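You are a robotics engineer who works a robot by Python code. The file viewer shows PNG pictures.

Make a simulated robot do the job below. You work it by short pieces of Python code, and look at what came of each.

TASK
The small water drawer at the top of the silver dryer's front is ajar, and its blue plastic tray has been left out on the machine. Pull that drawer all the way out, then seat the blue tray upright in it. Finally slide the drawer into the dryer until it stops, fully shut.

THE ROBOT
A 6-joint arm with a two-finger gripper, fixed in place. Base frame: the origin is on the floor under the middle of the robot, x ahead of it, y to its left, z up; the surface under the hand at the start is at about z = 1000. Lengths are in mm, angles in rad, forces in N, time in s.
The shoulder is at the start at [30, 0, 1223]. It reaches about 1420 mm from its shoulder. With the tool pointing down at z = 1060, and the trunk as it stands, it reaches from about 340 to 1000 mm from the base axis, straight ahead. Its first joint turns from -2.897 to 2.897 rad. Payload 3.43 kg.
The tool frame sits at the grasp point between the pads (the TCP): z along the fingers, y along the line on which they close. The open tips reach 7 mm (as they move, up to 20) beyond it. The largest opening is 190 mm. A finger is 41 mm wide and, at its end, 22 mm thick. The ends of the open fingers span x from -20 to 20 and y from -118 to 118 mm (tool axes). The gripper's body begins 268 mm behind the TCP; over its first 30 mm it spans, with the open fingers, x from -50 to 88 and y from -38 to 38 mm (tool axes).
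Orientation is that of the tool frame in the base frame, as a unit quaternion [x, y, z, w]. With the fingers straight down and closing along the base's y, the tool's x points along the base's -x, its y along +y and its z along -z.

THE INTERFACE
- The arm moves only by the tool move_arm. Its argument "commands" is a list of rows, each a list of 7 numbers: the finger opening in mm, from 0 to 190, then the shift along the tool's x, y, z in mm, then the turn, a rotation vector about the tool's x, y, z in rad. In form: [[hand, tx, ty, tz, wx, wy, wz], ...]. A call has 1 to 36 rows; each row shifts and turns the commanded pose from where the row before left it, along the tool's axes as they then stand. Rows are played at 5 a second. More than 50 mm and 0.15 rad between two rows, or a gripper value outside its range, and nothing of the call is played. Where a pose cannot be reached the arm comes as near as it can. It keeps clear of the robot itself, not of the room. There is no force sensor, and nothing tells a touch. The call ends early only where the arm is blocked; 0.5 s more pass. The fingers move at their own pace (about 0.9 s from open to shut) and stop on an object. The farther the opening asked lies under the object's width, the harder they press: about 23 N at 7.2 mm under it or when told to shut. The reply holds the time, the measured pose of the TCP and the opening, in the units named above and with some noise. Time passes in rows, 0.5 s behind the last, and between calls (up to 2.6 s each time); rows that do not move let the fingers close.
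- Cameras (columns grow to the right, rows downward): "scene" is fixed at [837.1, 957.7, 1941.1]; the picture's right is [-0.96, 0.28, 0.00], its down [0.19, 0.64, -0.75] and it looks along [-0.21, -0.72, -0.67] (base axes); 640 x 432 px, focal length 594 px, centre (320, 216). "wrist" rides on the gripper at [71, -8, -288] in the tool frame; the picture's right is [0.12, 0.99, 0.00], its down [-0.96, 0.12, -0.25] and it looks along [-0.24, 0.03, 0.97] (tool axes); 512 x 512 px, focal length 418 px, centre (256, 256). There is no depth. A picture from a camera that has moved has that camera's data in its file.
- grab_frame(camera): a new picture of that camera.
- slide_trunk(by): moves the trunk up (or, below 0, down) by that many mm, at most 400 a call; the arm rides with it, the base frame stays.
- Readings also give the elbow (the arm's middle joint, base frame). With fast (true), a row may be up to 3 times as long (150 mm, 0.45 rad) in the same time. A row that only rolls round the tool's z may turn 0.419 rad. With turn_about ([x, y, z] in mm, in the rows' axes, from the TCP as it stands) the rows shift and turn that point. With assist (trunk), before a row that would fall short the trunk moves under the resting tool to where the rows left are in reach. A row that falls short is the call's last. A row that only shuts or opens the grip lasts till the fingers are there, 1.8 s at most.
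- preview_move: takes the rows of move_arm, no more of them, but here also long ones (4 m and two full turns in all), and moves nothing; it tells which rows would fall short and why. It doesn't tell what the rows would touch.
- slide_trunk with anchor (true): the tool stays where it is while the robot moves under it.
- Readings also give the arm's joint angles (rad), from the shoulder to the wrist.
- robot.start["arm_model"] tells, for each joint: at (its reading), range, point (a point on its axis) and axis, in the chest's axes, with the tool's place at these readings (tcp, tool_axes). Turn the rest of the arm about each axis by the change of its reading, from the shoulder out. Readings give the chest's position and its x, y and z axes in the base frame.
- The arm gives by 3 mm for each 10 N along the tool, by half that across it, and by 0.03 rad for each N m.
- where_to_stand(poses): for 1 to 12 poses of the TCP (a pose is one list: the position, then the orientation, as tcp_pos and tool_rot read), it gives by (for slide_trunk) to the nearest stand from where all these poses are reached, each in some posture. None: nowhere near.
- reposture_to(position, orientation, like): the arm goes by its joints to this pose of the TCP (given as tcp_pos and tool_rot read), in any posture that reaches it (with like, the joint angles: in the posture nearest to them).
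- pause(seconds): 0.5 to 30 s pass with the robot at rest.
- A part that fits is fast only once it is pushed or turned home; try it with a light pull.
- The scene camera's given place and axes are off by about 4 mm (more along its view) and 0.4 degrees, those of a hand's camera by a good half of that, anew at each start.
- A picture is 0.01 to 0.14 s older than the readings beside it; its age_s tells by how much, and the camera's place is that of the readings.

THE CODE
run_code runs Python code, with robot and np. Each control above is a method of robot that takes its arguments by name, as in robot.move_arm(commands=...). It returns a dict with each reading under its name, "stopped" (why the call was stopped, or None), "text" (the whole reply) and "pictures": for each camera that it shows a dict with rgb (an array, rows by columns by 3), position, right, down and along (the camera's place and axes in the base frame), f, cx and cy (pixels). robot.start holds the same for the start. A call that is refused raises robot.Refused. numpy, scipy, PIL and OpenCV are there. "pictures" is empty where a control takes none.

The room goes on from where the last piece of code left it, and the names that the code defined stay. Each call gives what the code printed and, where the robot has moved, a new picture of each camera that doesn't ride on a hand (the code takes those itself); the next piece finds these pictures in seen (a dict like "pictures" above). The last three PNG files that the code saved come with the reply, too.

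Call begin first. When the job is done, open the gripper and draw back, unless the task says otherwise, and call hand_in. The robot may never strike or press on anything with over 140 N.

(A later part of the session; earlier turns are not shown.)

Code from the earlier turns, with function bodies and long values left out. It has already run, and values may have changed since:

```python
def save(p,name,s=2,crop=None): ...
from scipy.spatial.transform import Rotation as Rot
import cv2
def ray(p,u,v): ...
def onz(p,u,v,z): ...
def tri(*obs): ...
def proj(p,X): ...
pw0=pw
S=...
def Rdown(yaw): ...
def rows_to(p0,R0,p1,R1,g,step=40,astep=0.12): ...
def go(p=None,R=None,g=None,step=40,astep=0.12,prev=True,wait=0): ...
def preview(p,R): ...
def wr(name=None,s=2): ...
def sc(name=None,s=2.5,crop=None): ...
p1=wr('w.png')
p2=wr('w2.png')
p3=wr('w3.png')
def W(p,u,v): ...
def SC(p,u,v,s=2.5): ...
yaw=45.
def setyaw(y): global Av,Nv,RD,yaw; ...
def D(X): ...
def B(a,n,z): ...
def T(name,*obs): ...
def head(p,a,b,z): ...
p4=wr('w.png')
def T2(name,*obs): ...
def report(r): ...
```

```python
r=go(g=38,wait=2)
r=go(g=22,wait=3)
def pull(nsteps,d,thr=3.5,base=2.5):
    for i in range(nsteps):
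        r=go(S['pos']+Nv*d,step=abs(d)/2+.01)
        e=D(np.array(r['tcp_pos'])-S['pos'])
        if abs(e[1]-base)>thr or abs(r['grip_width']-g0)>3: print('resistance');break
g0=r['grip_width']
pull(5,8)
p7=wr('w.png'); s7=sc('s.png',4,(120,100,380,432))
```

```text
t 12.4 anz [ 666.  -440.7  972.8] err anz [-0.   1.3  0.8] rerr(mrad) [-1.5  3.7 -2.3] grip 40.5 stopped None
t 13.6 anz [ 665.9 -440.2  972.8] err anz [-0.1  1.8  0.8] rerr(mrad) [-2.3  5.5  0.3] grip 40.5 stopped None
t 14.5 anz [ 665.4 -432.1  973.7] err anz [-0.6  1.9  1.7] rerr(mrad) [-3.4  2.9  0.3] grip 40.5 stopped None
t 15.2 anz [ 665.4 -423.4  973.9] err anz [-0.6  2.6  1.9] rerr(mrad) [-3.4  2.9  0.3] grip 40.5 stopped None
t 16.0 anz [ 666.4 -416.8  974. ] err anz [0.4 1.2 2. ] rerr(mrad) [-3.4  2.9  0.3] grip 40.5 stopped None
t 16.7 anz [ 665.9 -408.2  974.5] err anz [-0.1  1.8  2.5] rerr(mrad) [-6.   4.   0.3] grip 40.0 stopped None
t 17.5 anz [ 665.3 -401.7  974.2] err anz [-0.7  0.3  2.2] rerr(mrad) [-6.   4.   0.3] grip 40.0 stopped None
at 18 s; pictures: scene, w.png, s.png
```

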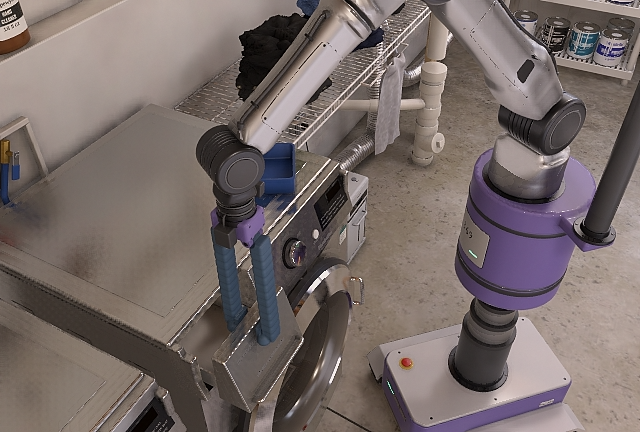

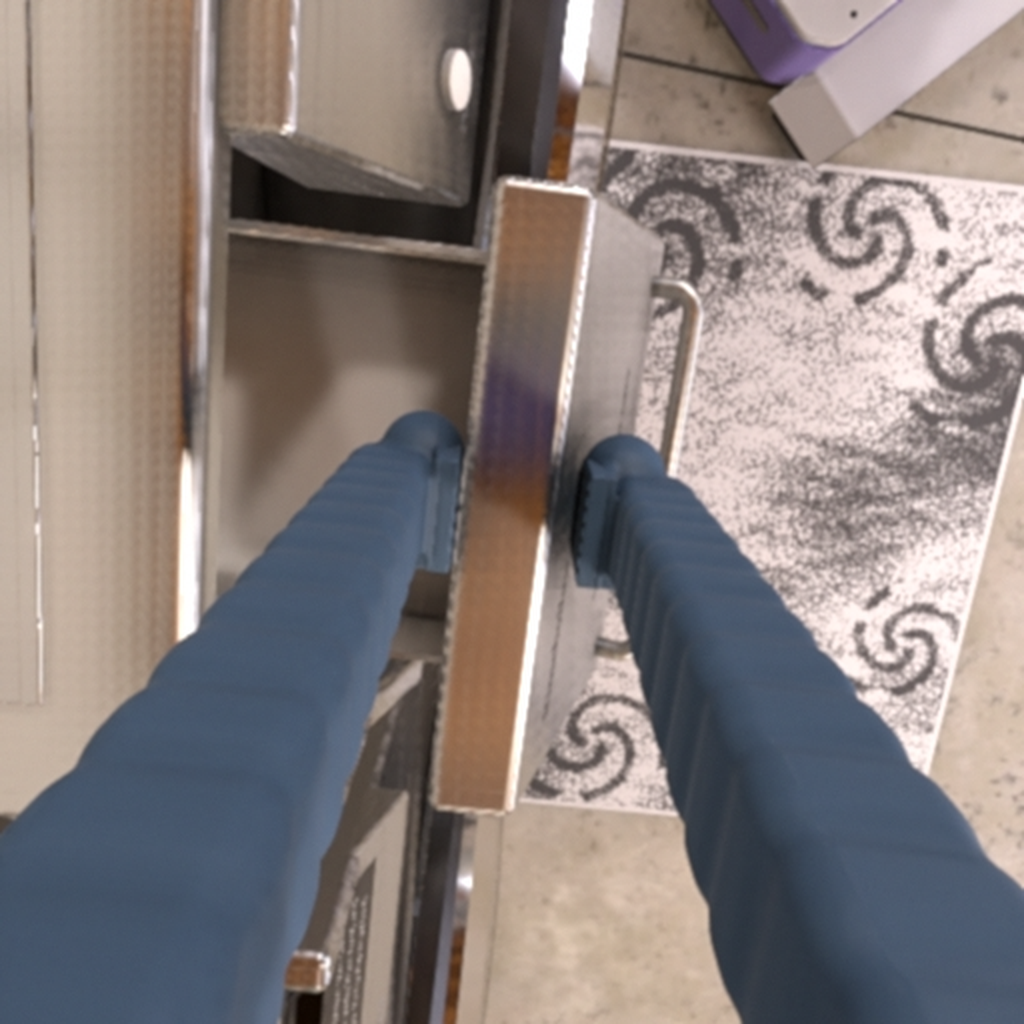

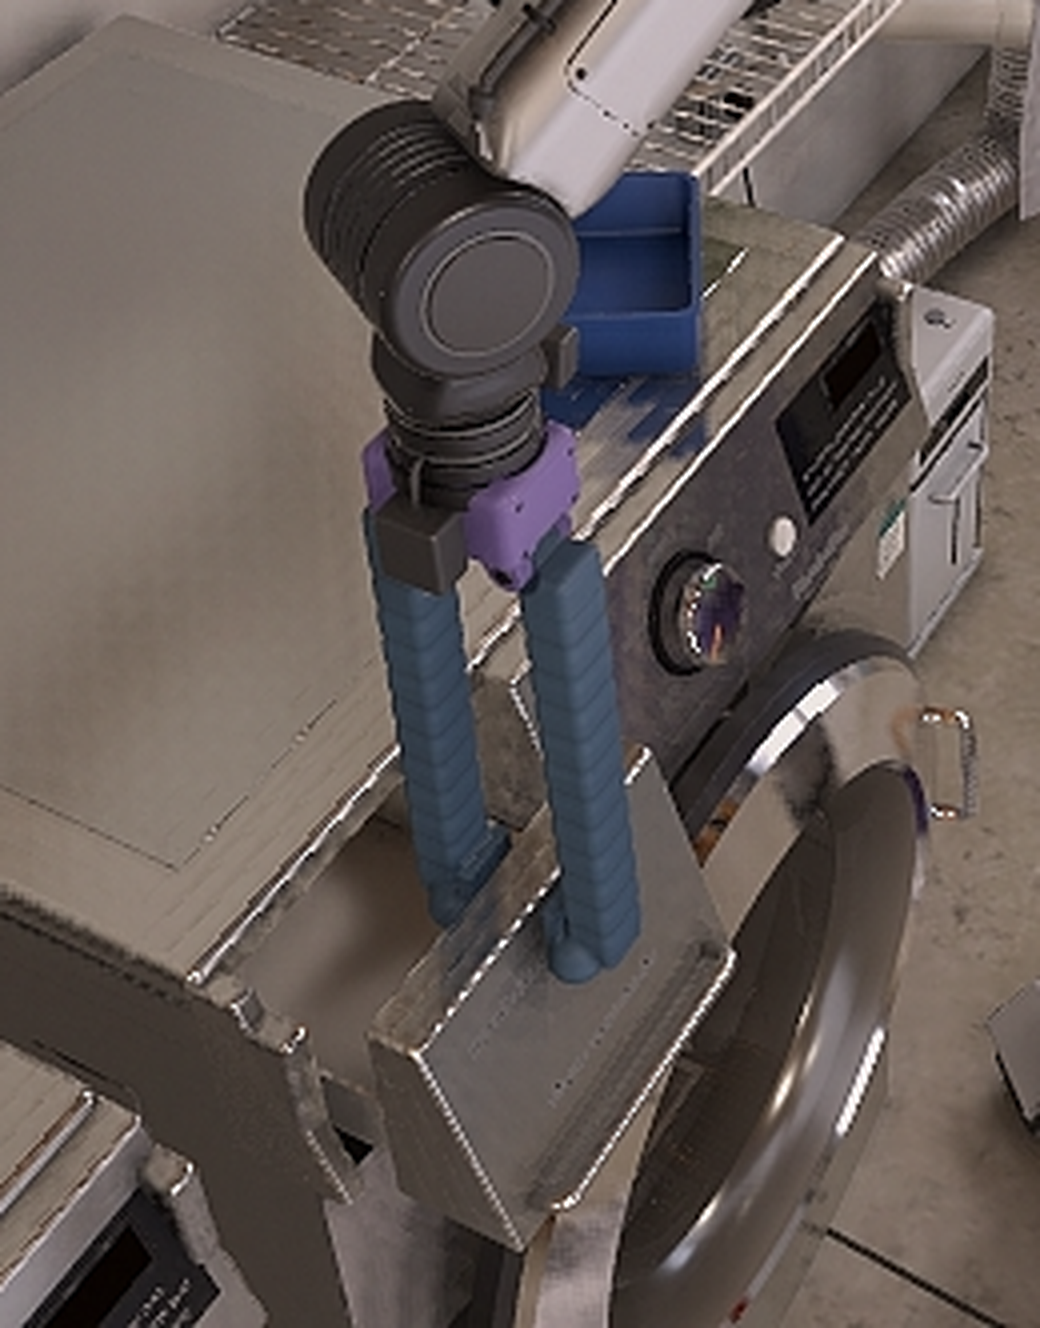

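```python
pull(12,6,thr=3.0,base=1.5)
p8=wr('w.png'); s8=sc('s.png',4,(120,100,380,432))
```

```text
t 18.3 anz [ 665.  -394.6  974.4] err anz [-1.   1.4  2.4] rerr(mrad) [-6.   4.   0.3] grip 40.0 stopped None
t 18.9 anz [ 665.4 -388.4  974.2] err anz [-0.6  1.6  2.2] rerr(mrad) [-6.   4.   0.3] grip 40.0 stopped None
t 19.6 anz [ 665.  -382.3  972.9] err anz [-1.   1.7  0.9] rerr(mrad) [-6.   4.   0.3] grip 40.0 stopped None
t 20.3 anz [ 665.3 -376.9  975.1] err anz [-0.7  1.1  3.1] rerr(mrad) [-6.   4.   0.3] grip 40.0 stopped None
t 21.1 anz [ 667.3 -371.4  974.1] err anz [1.3 0.6 2.1] rerr(mrad) [-6.   4.   2.1] grip 40.0 stopped None
t 21.9 anz [ 666.7 -364.9  974.3] err anz [0.7 1.1 2.3] rerr(mrad) [-6.   4.   0.3] grip 40.0 stopped None
t 22.7 anz [ 666.4 -357.9  973.5] err anz [0.4 2.1 1.5] rerr(mrad) [-6.   4.   0.3] grip 40.0 stopped None
t 23.4 anz [ 666.4 -352.8  974.1] err anz [0.4 1.2 2.1] rerr(mrad) [-6.   4.   0.3] grip 40.0 stopped None
t 24.2 anz [ 665.3 -346.2  974.6] err anz [-0.7  1.8  2.6] rerr(mrad) [-6.   4.   0.3] grip 40.0 stopped None
t 25.0 anz [ 665.9 -339.8  974.3] err anz [-0.1  2.2  2.3] rerr(mrad) [-6.   4.   0.3] grip 40.0 stopped None
t 25.9 anz [ 665.7 -333.6  974.2] err anz [-0.3  2.4  2.2] rerr(mrad) [-5.2  2.2  2.1] grip 40.0 stopped None
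t 26.7 anz [ 665.3 -328.4  973.7] err anz [-0.7  1.6  1.7] rerr(mrad) [-2.6  1.1  2.1] grip 40.0 stopped None
at 27 s; pictures: scene, w.png, s.png
```

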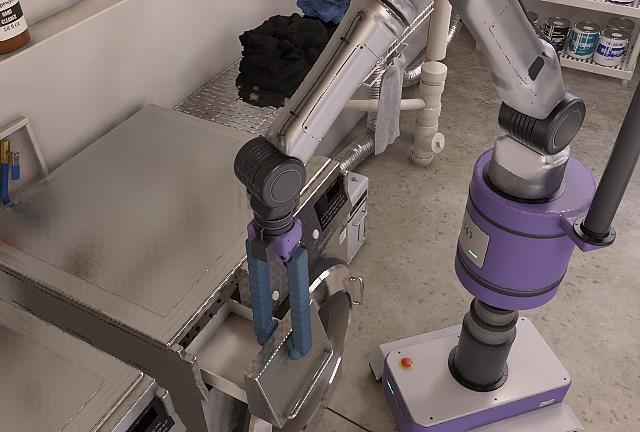

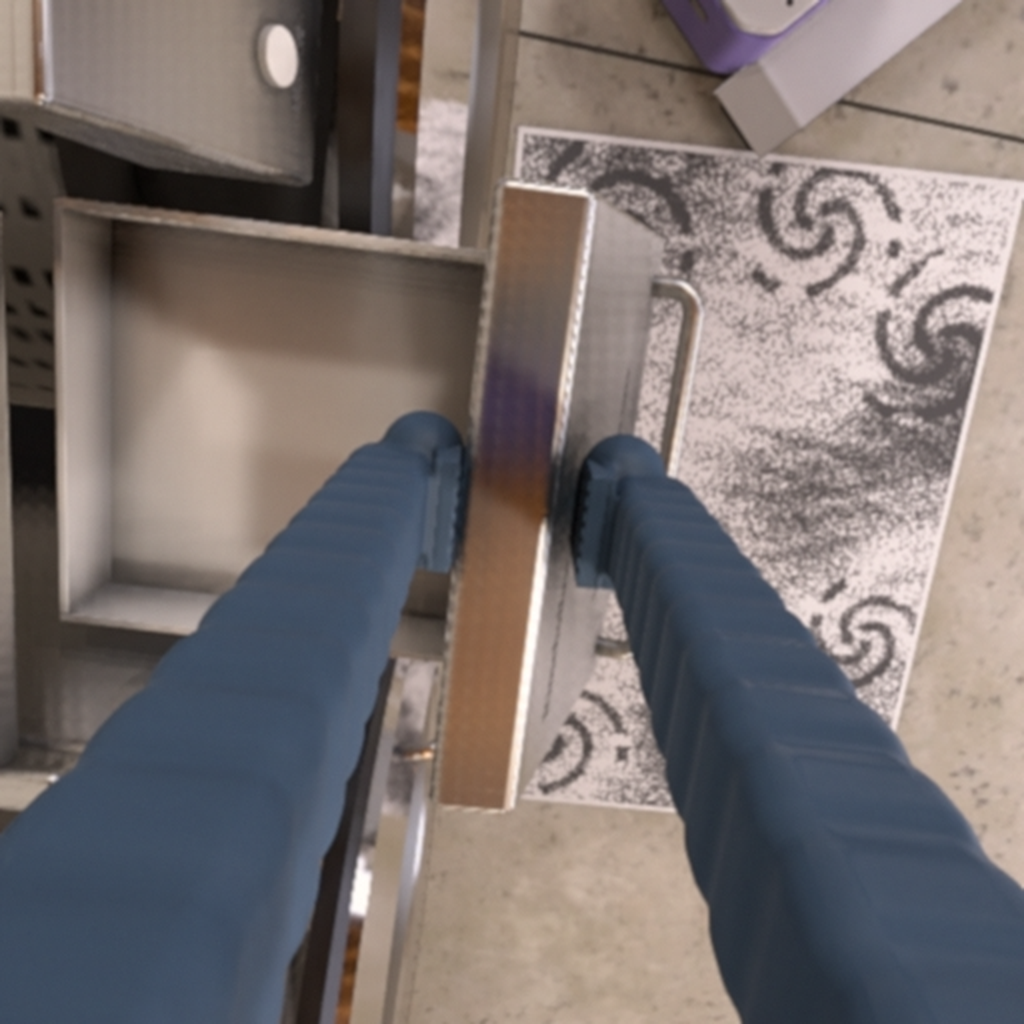

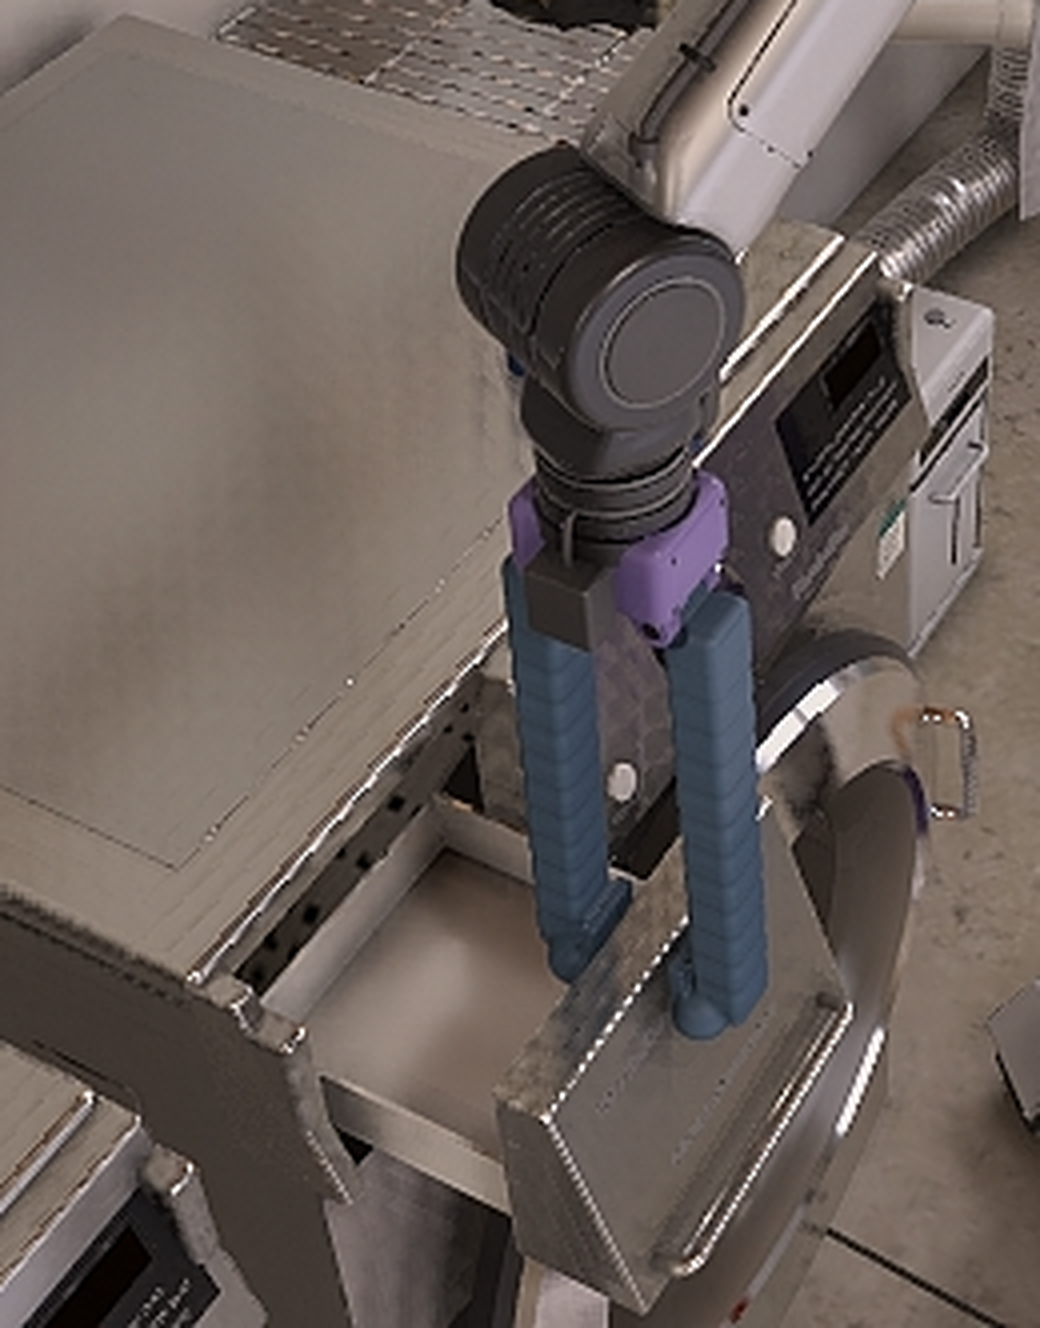

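```python
def SCc(p,u,v,s=4,o=(120,100)): return (p,(u+.5)/s-.5+o[0],(v+.5)/s-.5+o[1])
T2('back far top',W(p8,58,200),SCc(s8,437,795))
T2('back far bottom',W(p8,113,222),SCc(s8,443,847))
pull(5,4,thr=2.8,base=1.5)
p9=wr('w.png'); s9=sc('s.png',4,(120,100,380,432))
```

```text
back far top anz [ 577.2 -530.5  885.6] res [0.1 0.1]
back far bottom anz [ 582.3 -526.7  845.6] res [1. 1.]
t 27.4 anz [ 665.5 -324.5  975.4] err anz [-0.5  1.5  3.4] rerr(mrad) [-2.6  1.1  2.1] grip 40.0 stopped None
t 28.3 anz [ 666.1 -319.6  974.6] err anz [0.1 2.4 2.6] rerr(mrad) [-4.5  0.3  2.1] grip 40.0 stopped None
t 29.0 anz [ 665.5 -315.3  973.9] err anz [-0.5  2.7  1.9] rerr(mrad) [-4.5  0.3  2.1] grip 40.0 stopped None
t 29.8 anz [ 666.2 -313.8  975.3] err anz [0.2 0.2 3.3] rerr(mrad) [-4.5  0.3  2.1] grip 40.0 stopped None
t 30.7 anz [ 664.9 -309.2  976. ] err anz [-1.1  0.8  4. ] rerr(mrad) [-4.5  0.3  2.1] grip 40.0 stopped None
at 31 s; pictures: scene, w.png, s.png
```

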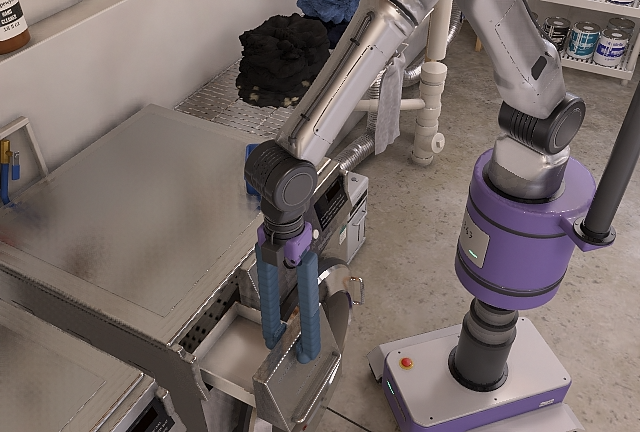

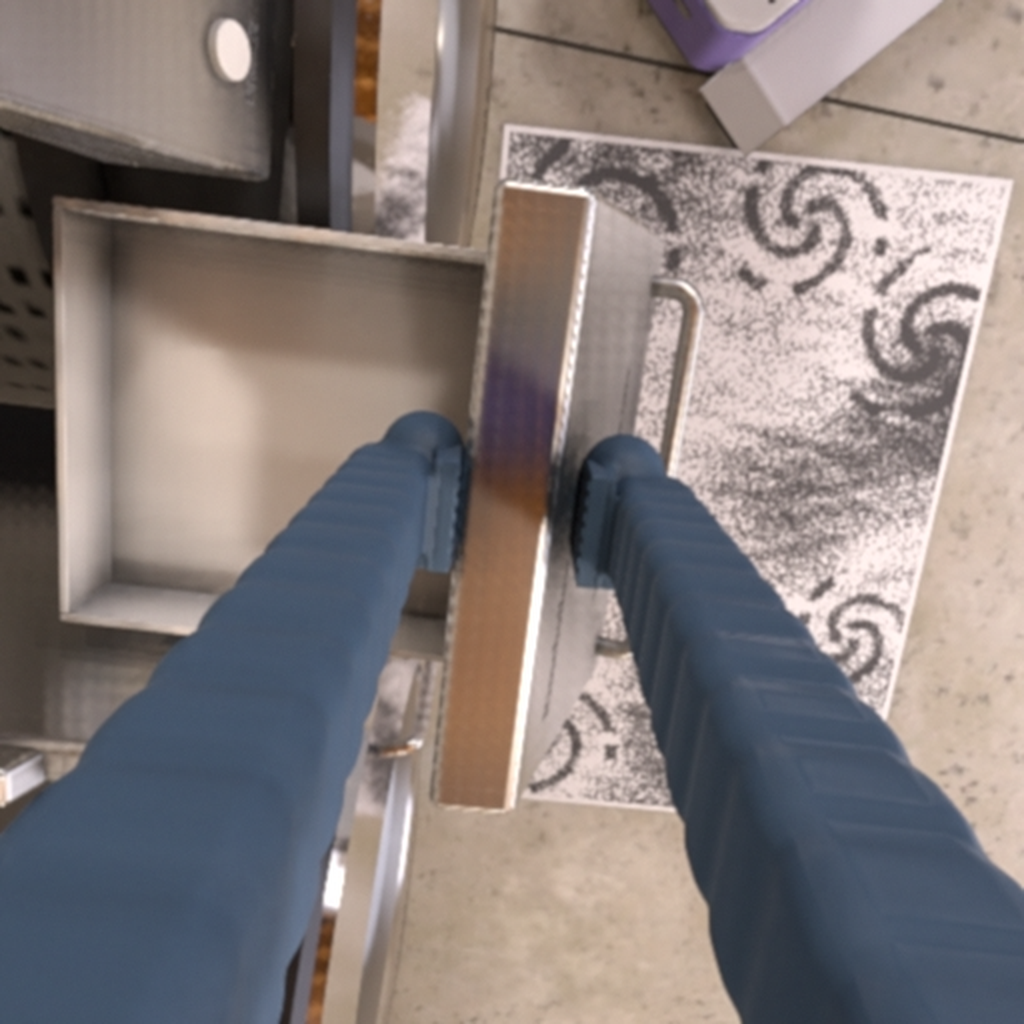

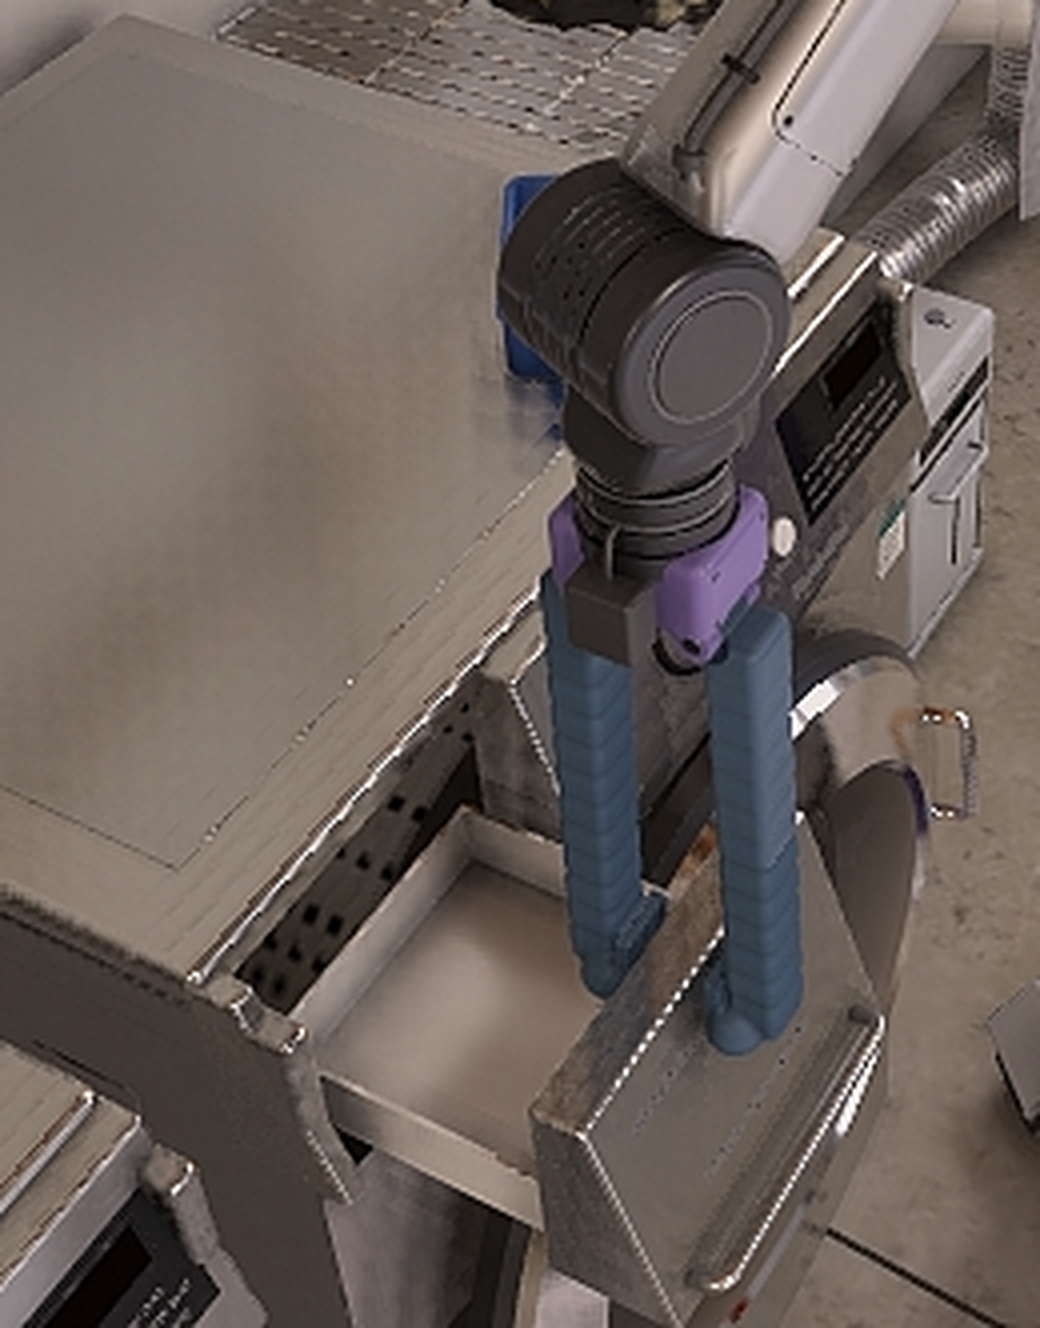

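```python
def btn(p):
    im=p['rgb'].astype(float).mean(2)[:70,:200]
    m=(im>215).astype(np.uint8)
    n,l,st,c=cv2.connectedComponentsWithStats(m)
    k=[i for i in range(1,n) if 200<st[i,4]<700 and st[i,3]<45]
    return [c[i].round(2) for i in k]
print(btn(p8),btn(p9))
def pull2(nsteps,d,thr=3.0,base=1.5):
    for i in range(nsteps):
        r=go(S['pos']+Nv*d,step=abs(d)/2+.01)
        print('   btn',btn(wr()))
        e=D(np.array(r['tcp_pos'])-S['pos'])
        if abs(e[1]-base)>thr or abs(r['grip_width']-g0)>3: print('resistance');break
pull2(5,4)
p10=wr('w.png'); s10=sc('s.png',4,(120,100,380,432))
```

```text
[array([139.2,  25.6])] [array([116. ,  24.6])]
t 31.4 anz [ 666.  -303.9  974.1] err anz [-0.   2.1  2.1] rerr(mrad) [-4.5  0.3  2.1] grip 40.0 stopped None
   btn [array([110.5,  23.8])]
t 32.2 anz [ 666.7 -300.8  974.1] err anz [0.7 1.2 2.1] rerr(mrad) [-2.6  1.1  2.1] grip 40.0 stopped None
   btn [array([105.7,  23.2])]
t 32.8 anz [ 665.8 -296.7  974.5] err anz [-0.2  1.3  2.5] rerr(mrad) [-2.6  1.1  2.1] grip 40.0 stopped None
   btn [array([100.4,  22.5])]
t 33.7 anz [ 665.8 -292.8  975.2] err anz [-0.2  1.2  3.2] rerr(mrad) [-4.5  0.3  2.1] grip 40.0 stopped None
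   btn [array([94.4, 21.6])]
t 34.4 anz [ 665.1 -289.2  974.6] err anz [-0.9  0.8  2.6] rerr(mrad) [-3.7 -1.5  2.1] grip 40.0 stopped None
   btn [array([89.9, 21.3])]
at 34 s; pictures: scene, w.png, s.png
```

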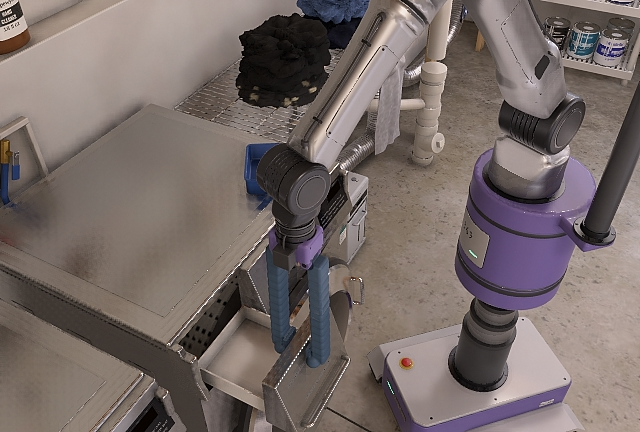

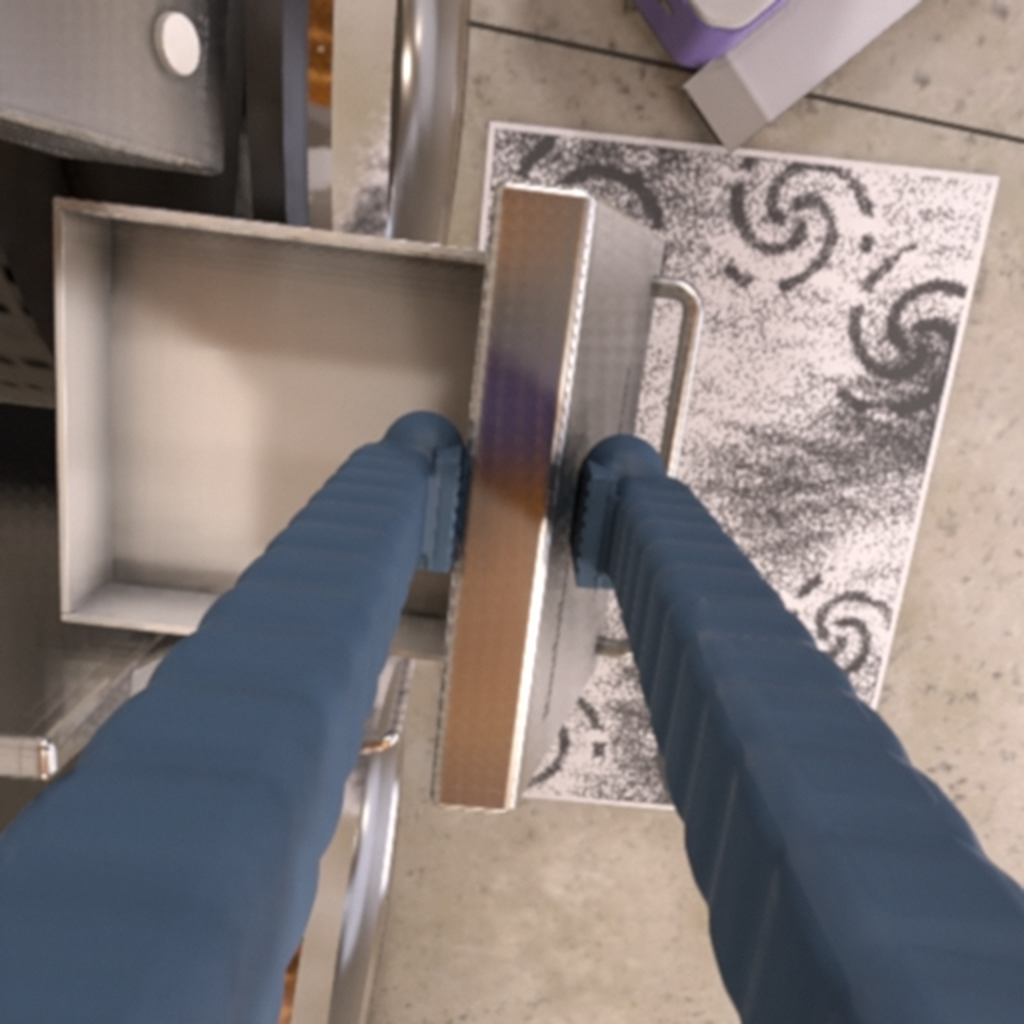

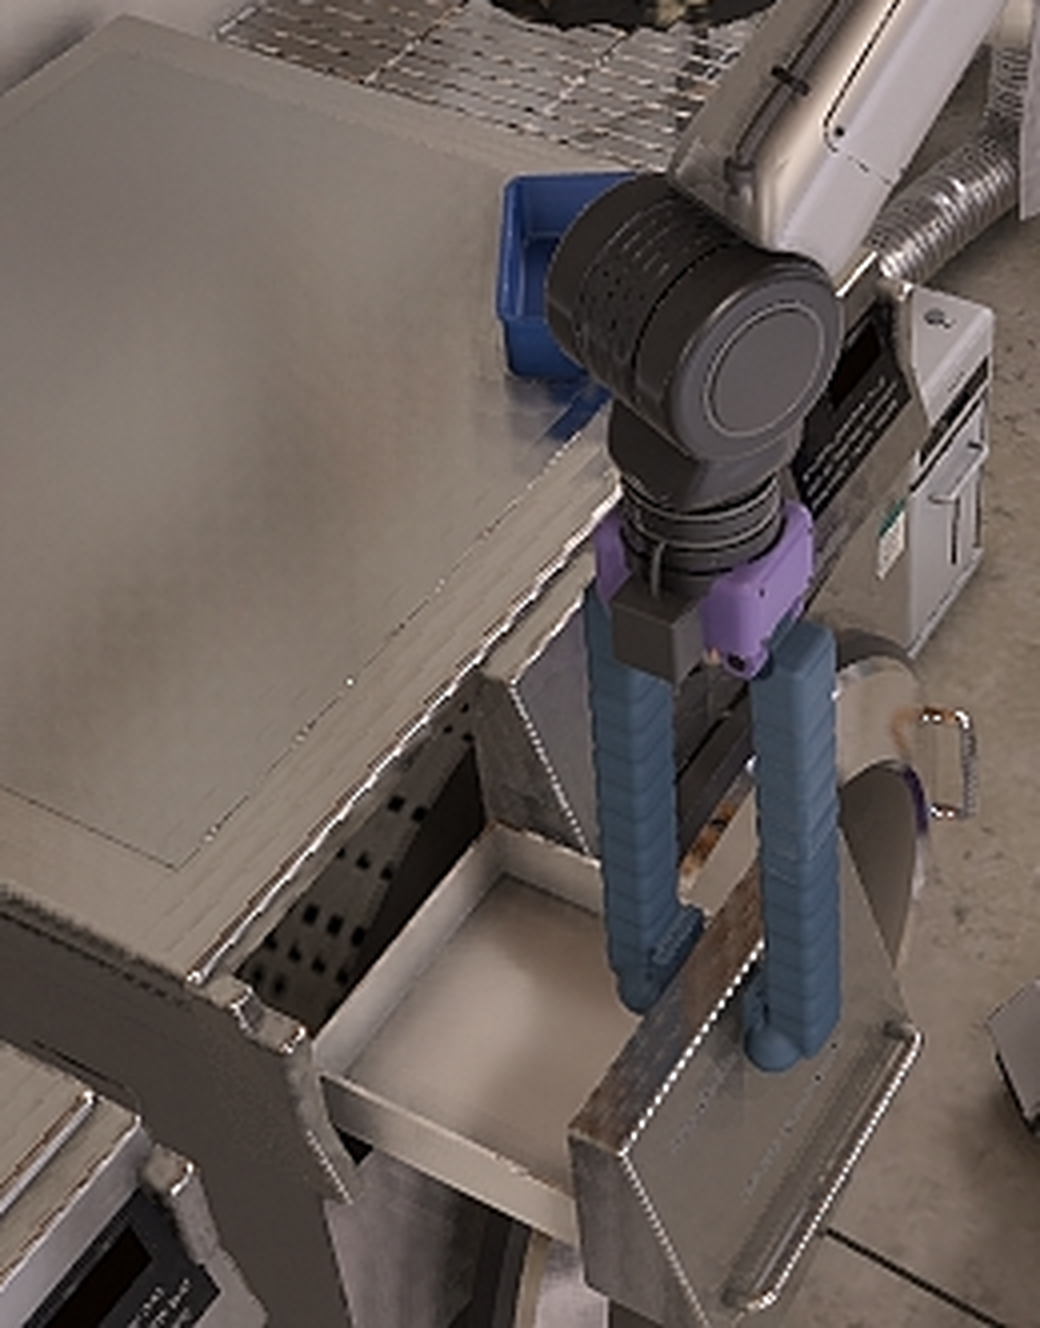

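```python
pull2(5,3,thr=2.8)
p11=wr('w.png'); s11=sc('s.png',4,(120,100,380,432))
```

```text
t 35.1 anz [ 666.4 -285.8  975.6] err anz [0.4 1.2 3.6] rerr(mrad) [-3.7 -1.5  2.1] grip 40.0 stopped None
   btn [array([87.1, 20.7])]
t 35.8 anz [ 665.7 -284.1  974.4] err anz [-0.3 -0.1  2.4] rerr(mrad) [-3.7 -1.5  2.1] grip 40.0 stopped None
   btn [array([84.1, 20.3])]
t 36.3 anz [ 665.7 -284.1  974.4] err anz [-0.3 -3.1  2.4] rerr(mrad) [-2.6  1.1  2.1] grip 40.0 stopped None
   btn [array([84. , 20.6])]
resistance
at 36 s; pictures: scene, w.png, s.png
```

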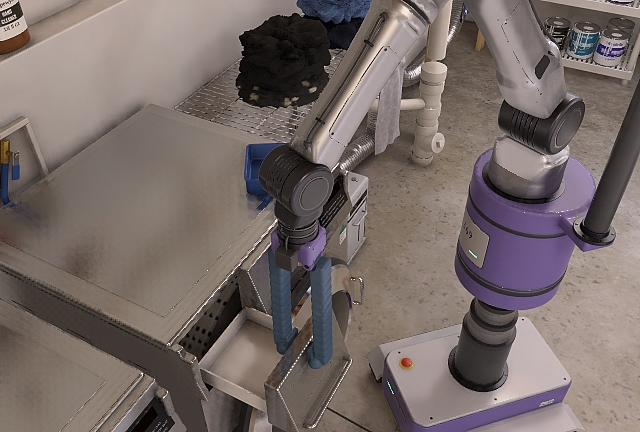

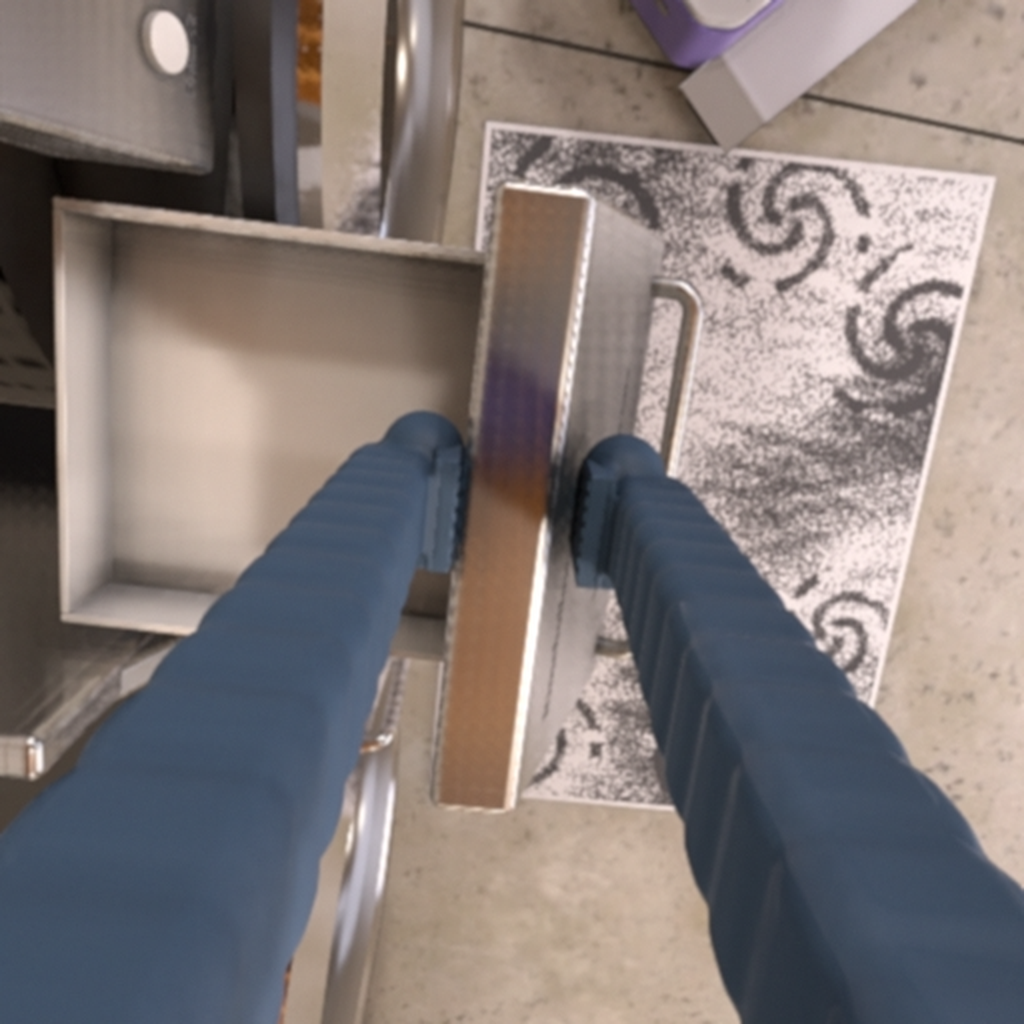

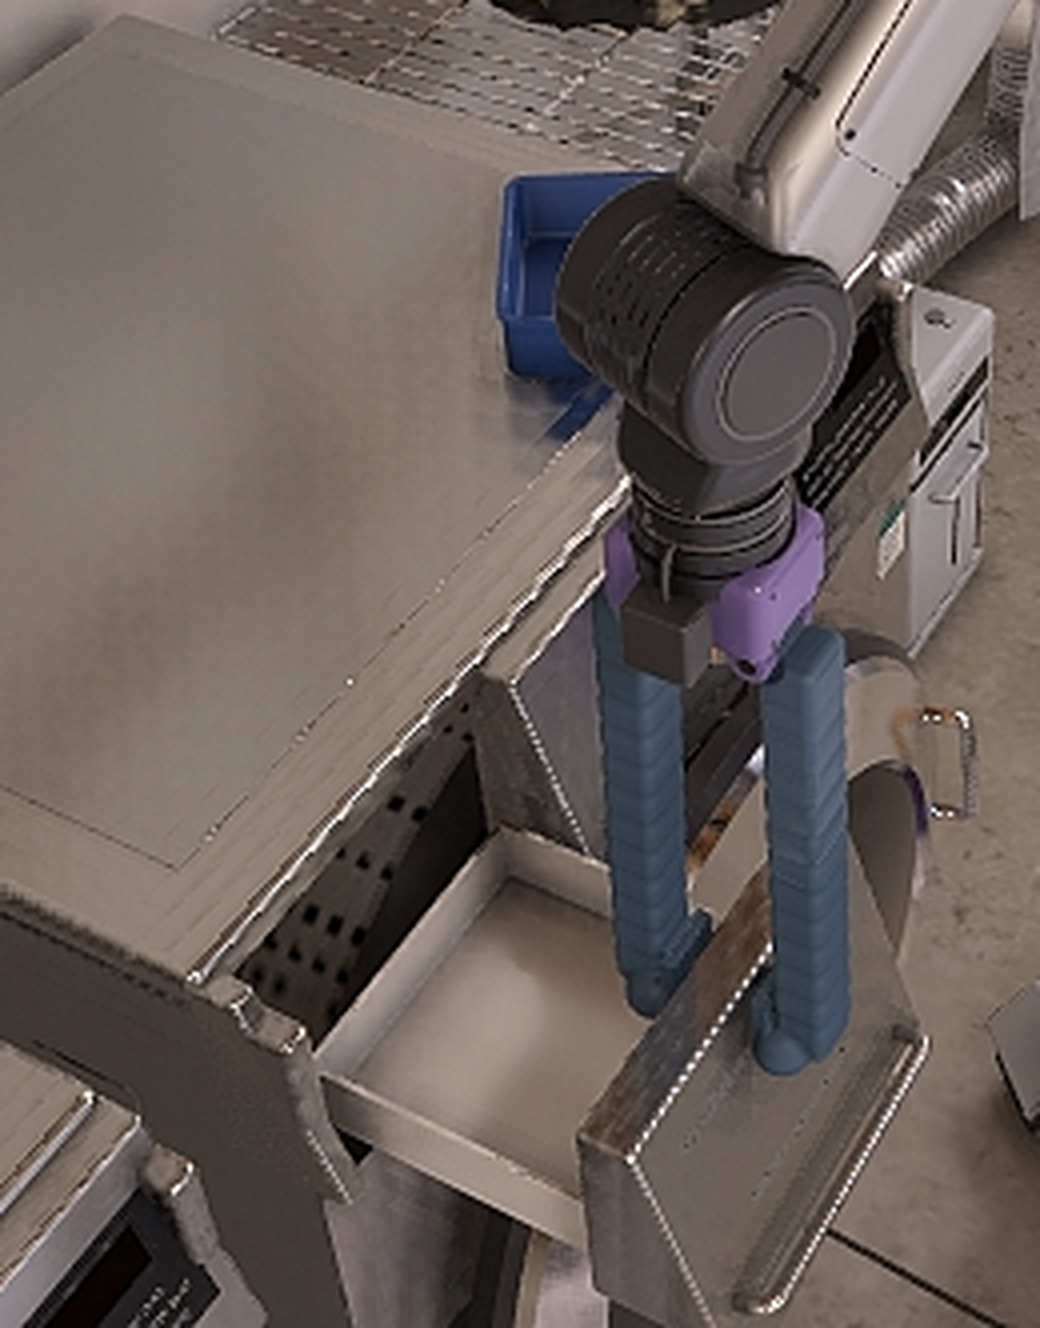

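```python
print(D(S['pos']))
r=go(S['pos']-Nv*3.5,wait=1); print(btn(wr()))
r=go(g=62,wait=3); print(btn(wr()))
r=go(S['pos']+np.array([0,0,70]),step=15)
p12=wr('w.png')
r=go(B(666,-390,1090),g=190,wait=3)
p13=wr('w2.png'); s13=sc('s.png',4,(120,100,380,432))
```

```text
[ 666. -281.  972.]
t 36.8 anz [ 665.7 -284.1  974.4] err anz [-0.3  0.4  2.4] rerr(mrad) [-2.6  1.1  2.1] grip 40.0 stopped None
[array([84.1, 20.5])]
t 38.0 anz [ 665.8 -282.9  973.4] err anz [-0.2  1.6  1.4] rerr(mrad) [-2.6  1.1  2.1] grip 61.9 stopped None
[array([82.2, 20.5])]
t 39.6 anz [ 665.7 -282.6 1043.4] err anz [-0.3  1.9  1.4] rerr(mrad) [-2.6  1.1  2.1] grip 61.9 stopped None
t 41.0 anz [ 665.5 -387.9 1090.9] err anz [-0.5  2.1  0.9] rerr(mrad) [-1.8 -0.8  2.1] grip 190.3 stopped None
at 41 s; pictures: scene, w.png, w2.png, s.png
```

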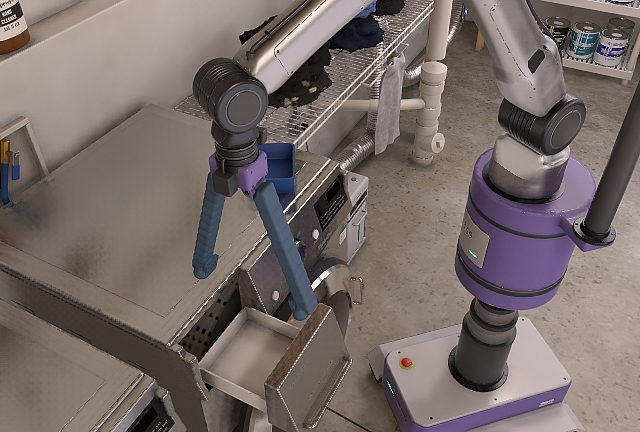

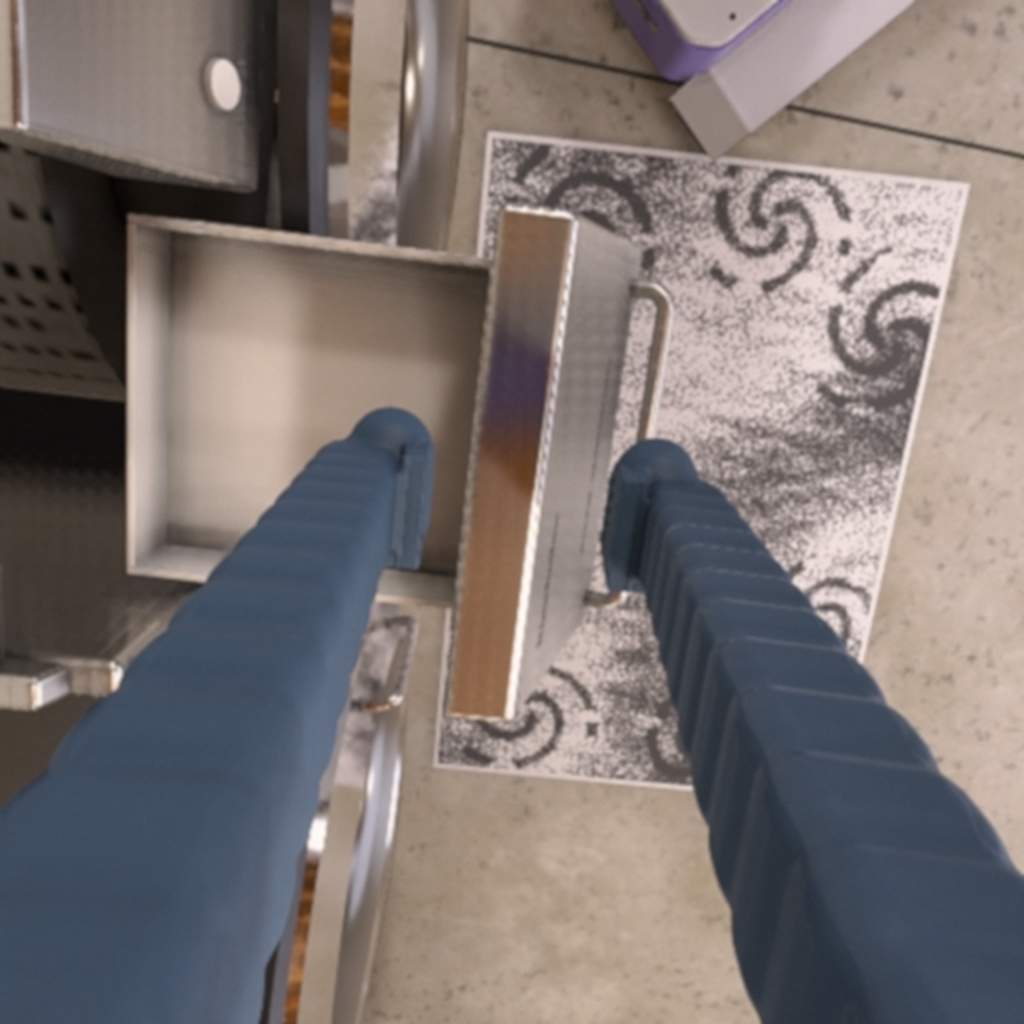

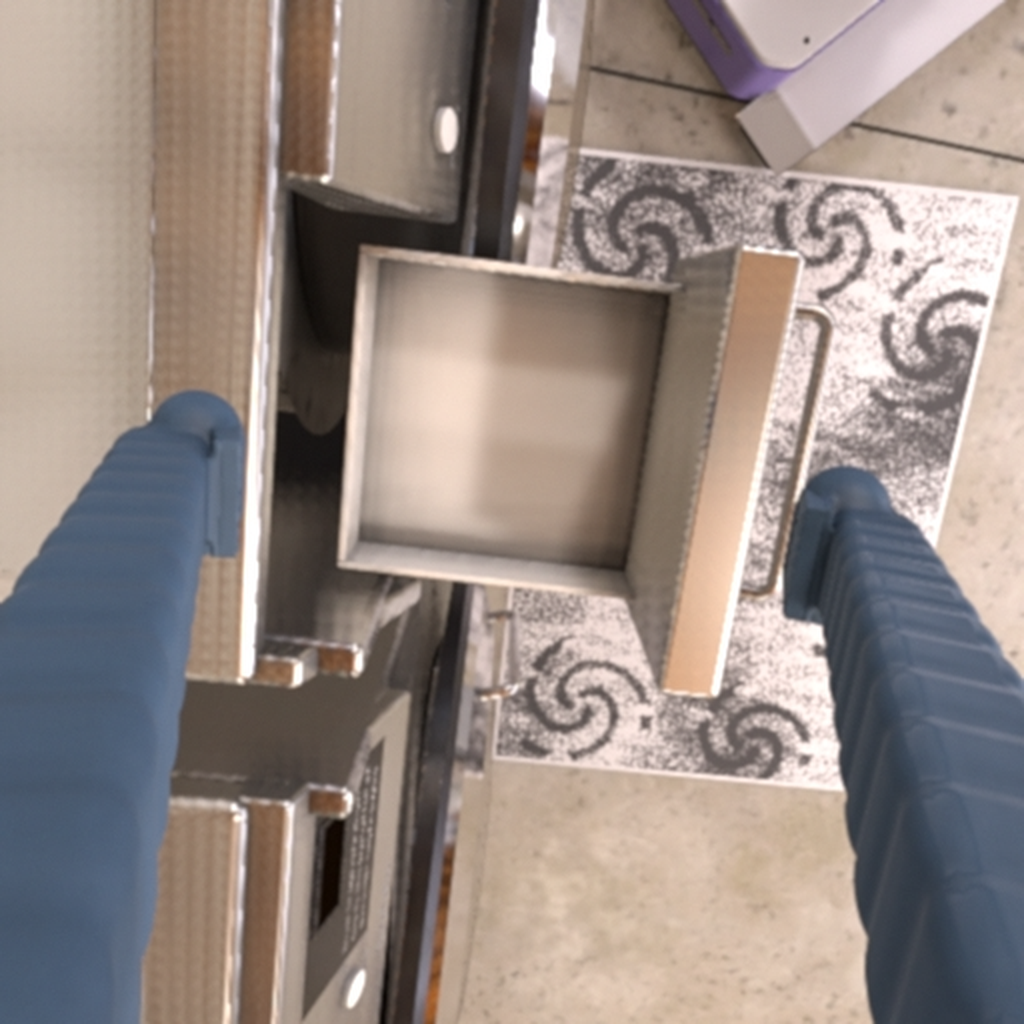

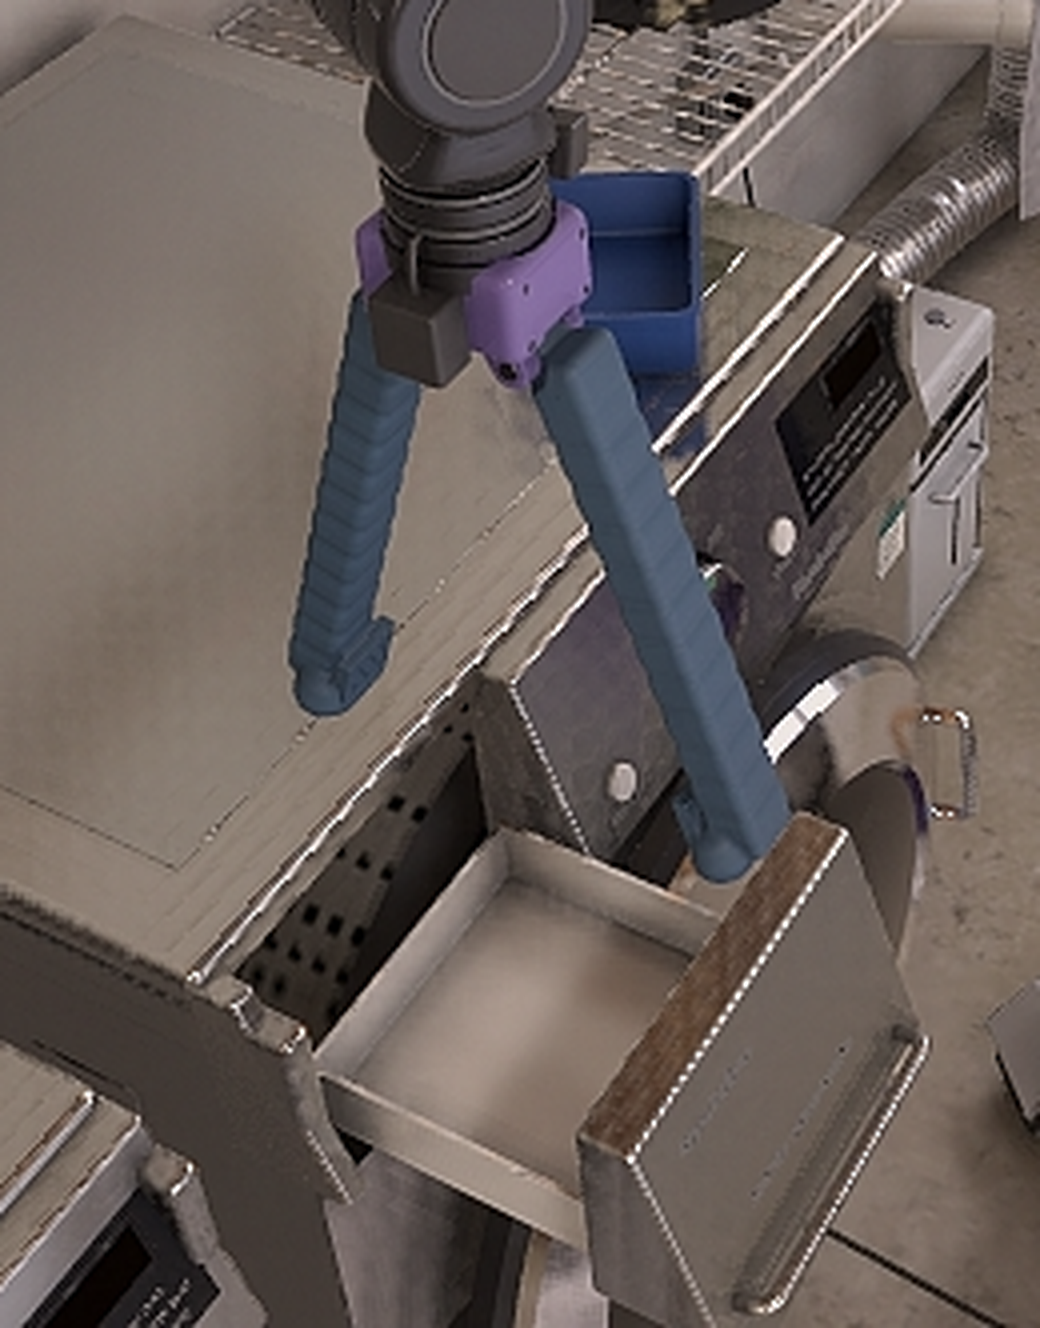

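```python
T2('back far top(outer)',W(p11,54,198),W(p12,128,214),W(p13,361,245))
T2('back near top(outer)',W(p11,62,620),W(p12,128,573),W(p13,338,567))
T2('back far bottom',W(p11,113,222),W(p12,172,234),W(p13,381,262))
T2('back near bottom',W(p11,111,583),W(p12,165,543),W(p13,359,540))
T2('panel top back far',W(p11,499,184),W(p12,503,209),W(p13,738,248))
T2('panel top front far',W(p11,592,193),W(p12,576,215),W(p13,802,255))
T2('panel top back near',W(p11,435,805),W(p12,449,714),W(p13,661,691))
for u,v,z in [(681,285,885),(627,599,885),(670,293,848),(625,570,848)]: print(D(onz(*W(p13,u,v),z)))
for u,v in [(75,75),(352,185),(275,392),(18,290)]: print(onz(*W(pw0,u,v),1055))
r=go(B(600,-450,1200))
preview([600,-200,1200],Rdown(75))
r=go([600,-200,1200],Rdown(75),wait=2)
p14=wr('w.png')
```

```text
back far top(outer) anz [ 575.8 -479.   901. ] res [1.5 0.8 0.8]
back near top(outer) anz [ 759.9 -479.   899.8] res [1.  1.  0.4]
back far bottom anz [ 581.7 -473.6  860.5] res [1.  1.1 0.1]
back near bottom anz [ 753.1 -473.1  864.3] res [1.4 1.  0.7]
panel top back far anz [ 560.3 -298.3  988.5] res [1.4 1.1 0.6]
panel top front far anz [ 559.6 -269.9  989.4] res [1.3 1.  0.3]
panel top back near anz [ 773.6 -297.7  992.5] res [1.  1.1 0.6]
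[ 574.5 -300.4  885. ]
[ 764.6 -302.   885. ]
[ 578.6 -299.1  848. ]
[ 757.6 -299.4  848. ]
[ 532.3 -294.8 1055. ]
[ 568.6 -148.6 1055. ]
[ 683.6 -184.  1055. ]
[ 644.5 -327.  1055. ]
t 42.3 anz [ 600.8 -447.3 1200.3] err anz [0.8 2.7 0.3] rerr(mrad) [-1.4 -7.1  2.1] grip 190.3 stopped None
every row is in reach
t 44.8 anz [ 279.4 -564.8 1200.8] err anz [-0.5  2.3  0.8] rerr(mrad) [ 1.2 -1.6 -6.4] grip 190.3 stopped None
at 45 s; pictures: scene, w.png
```

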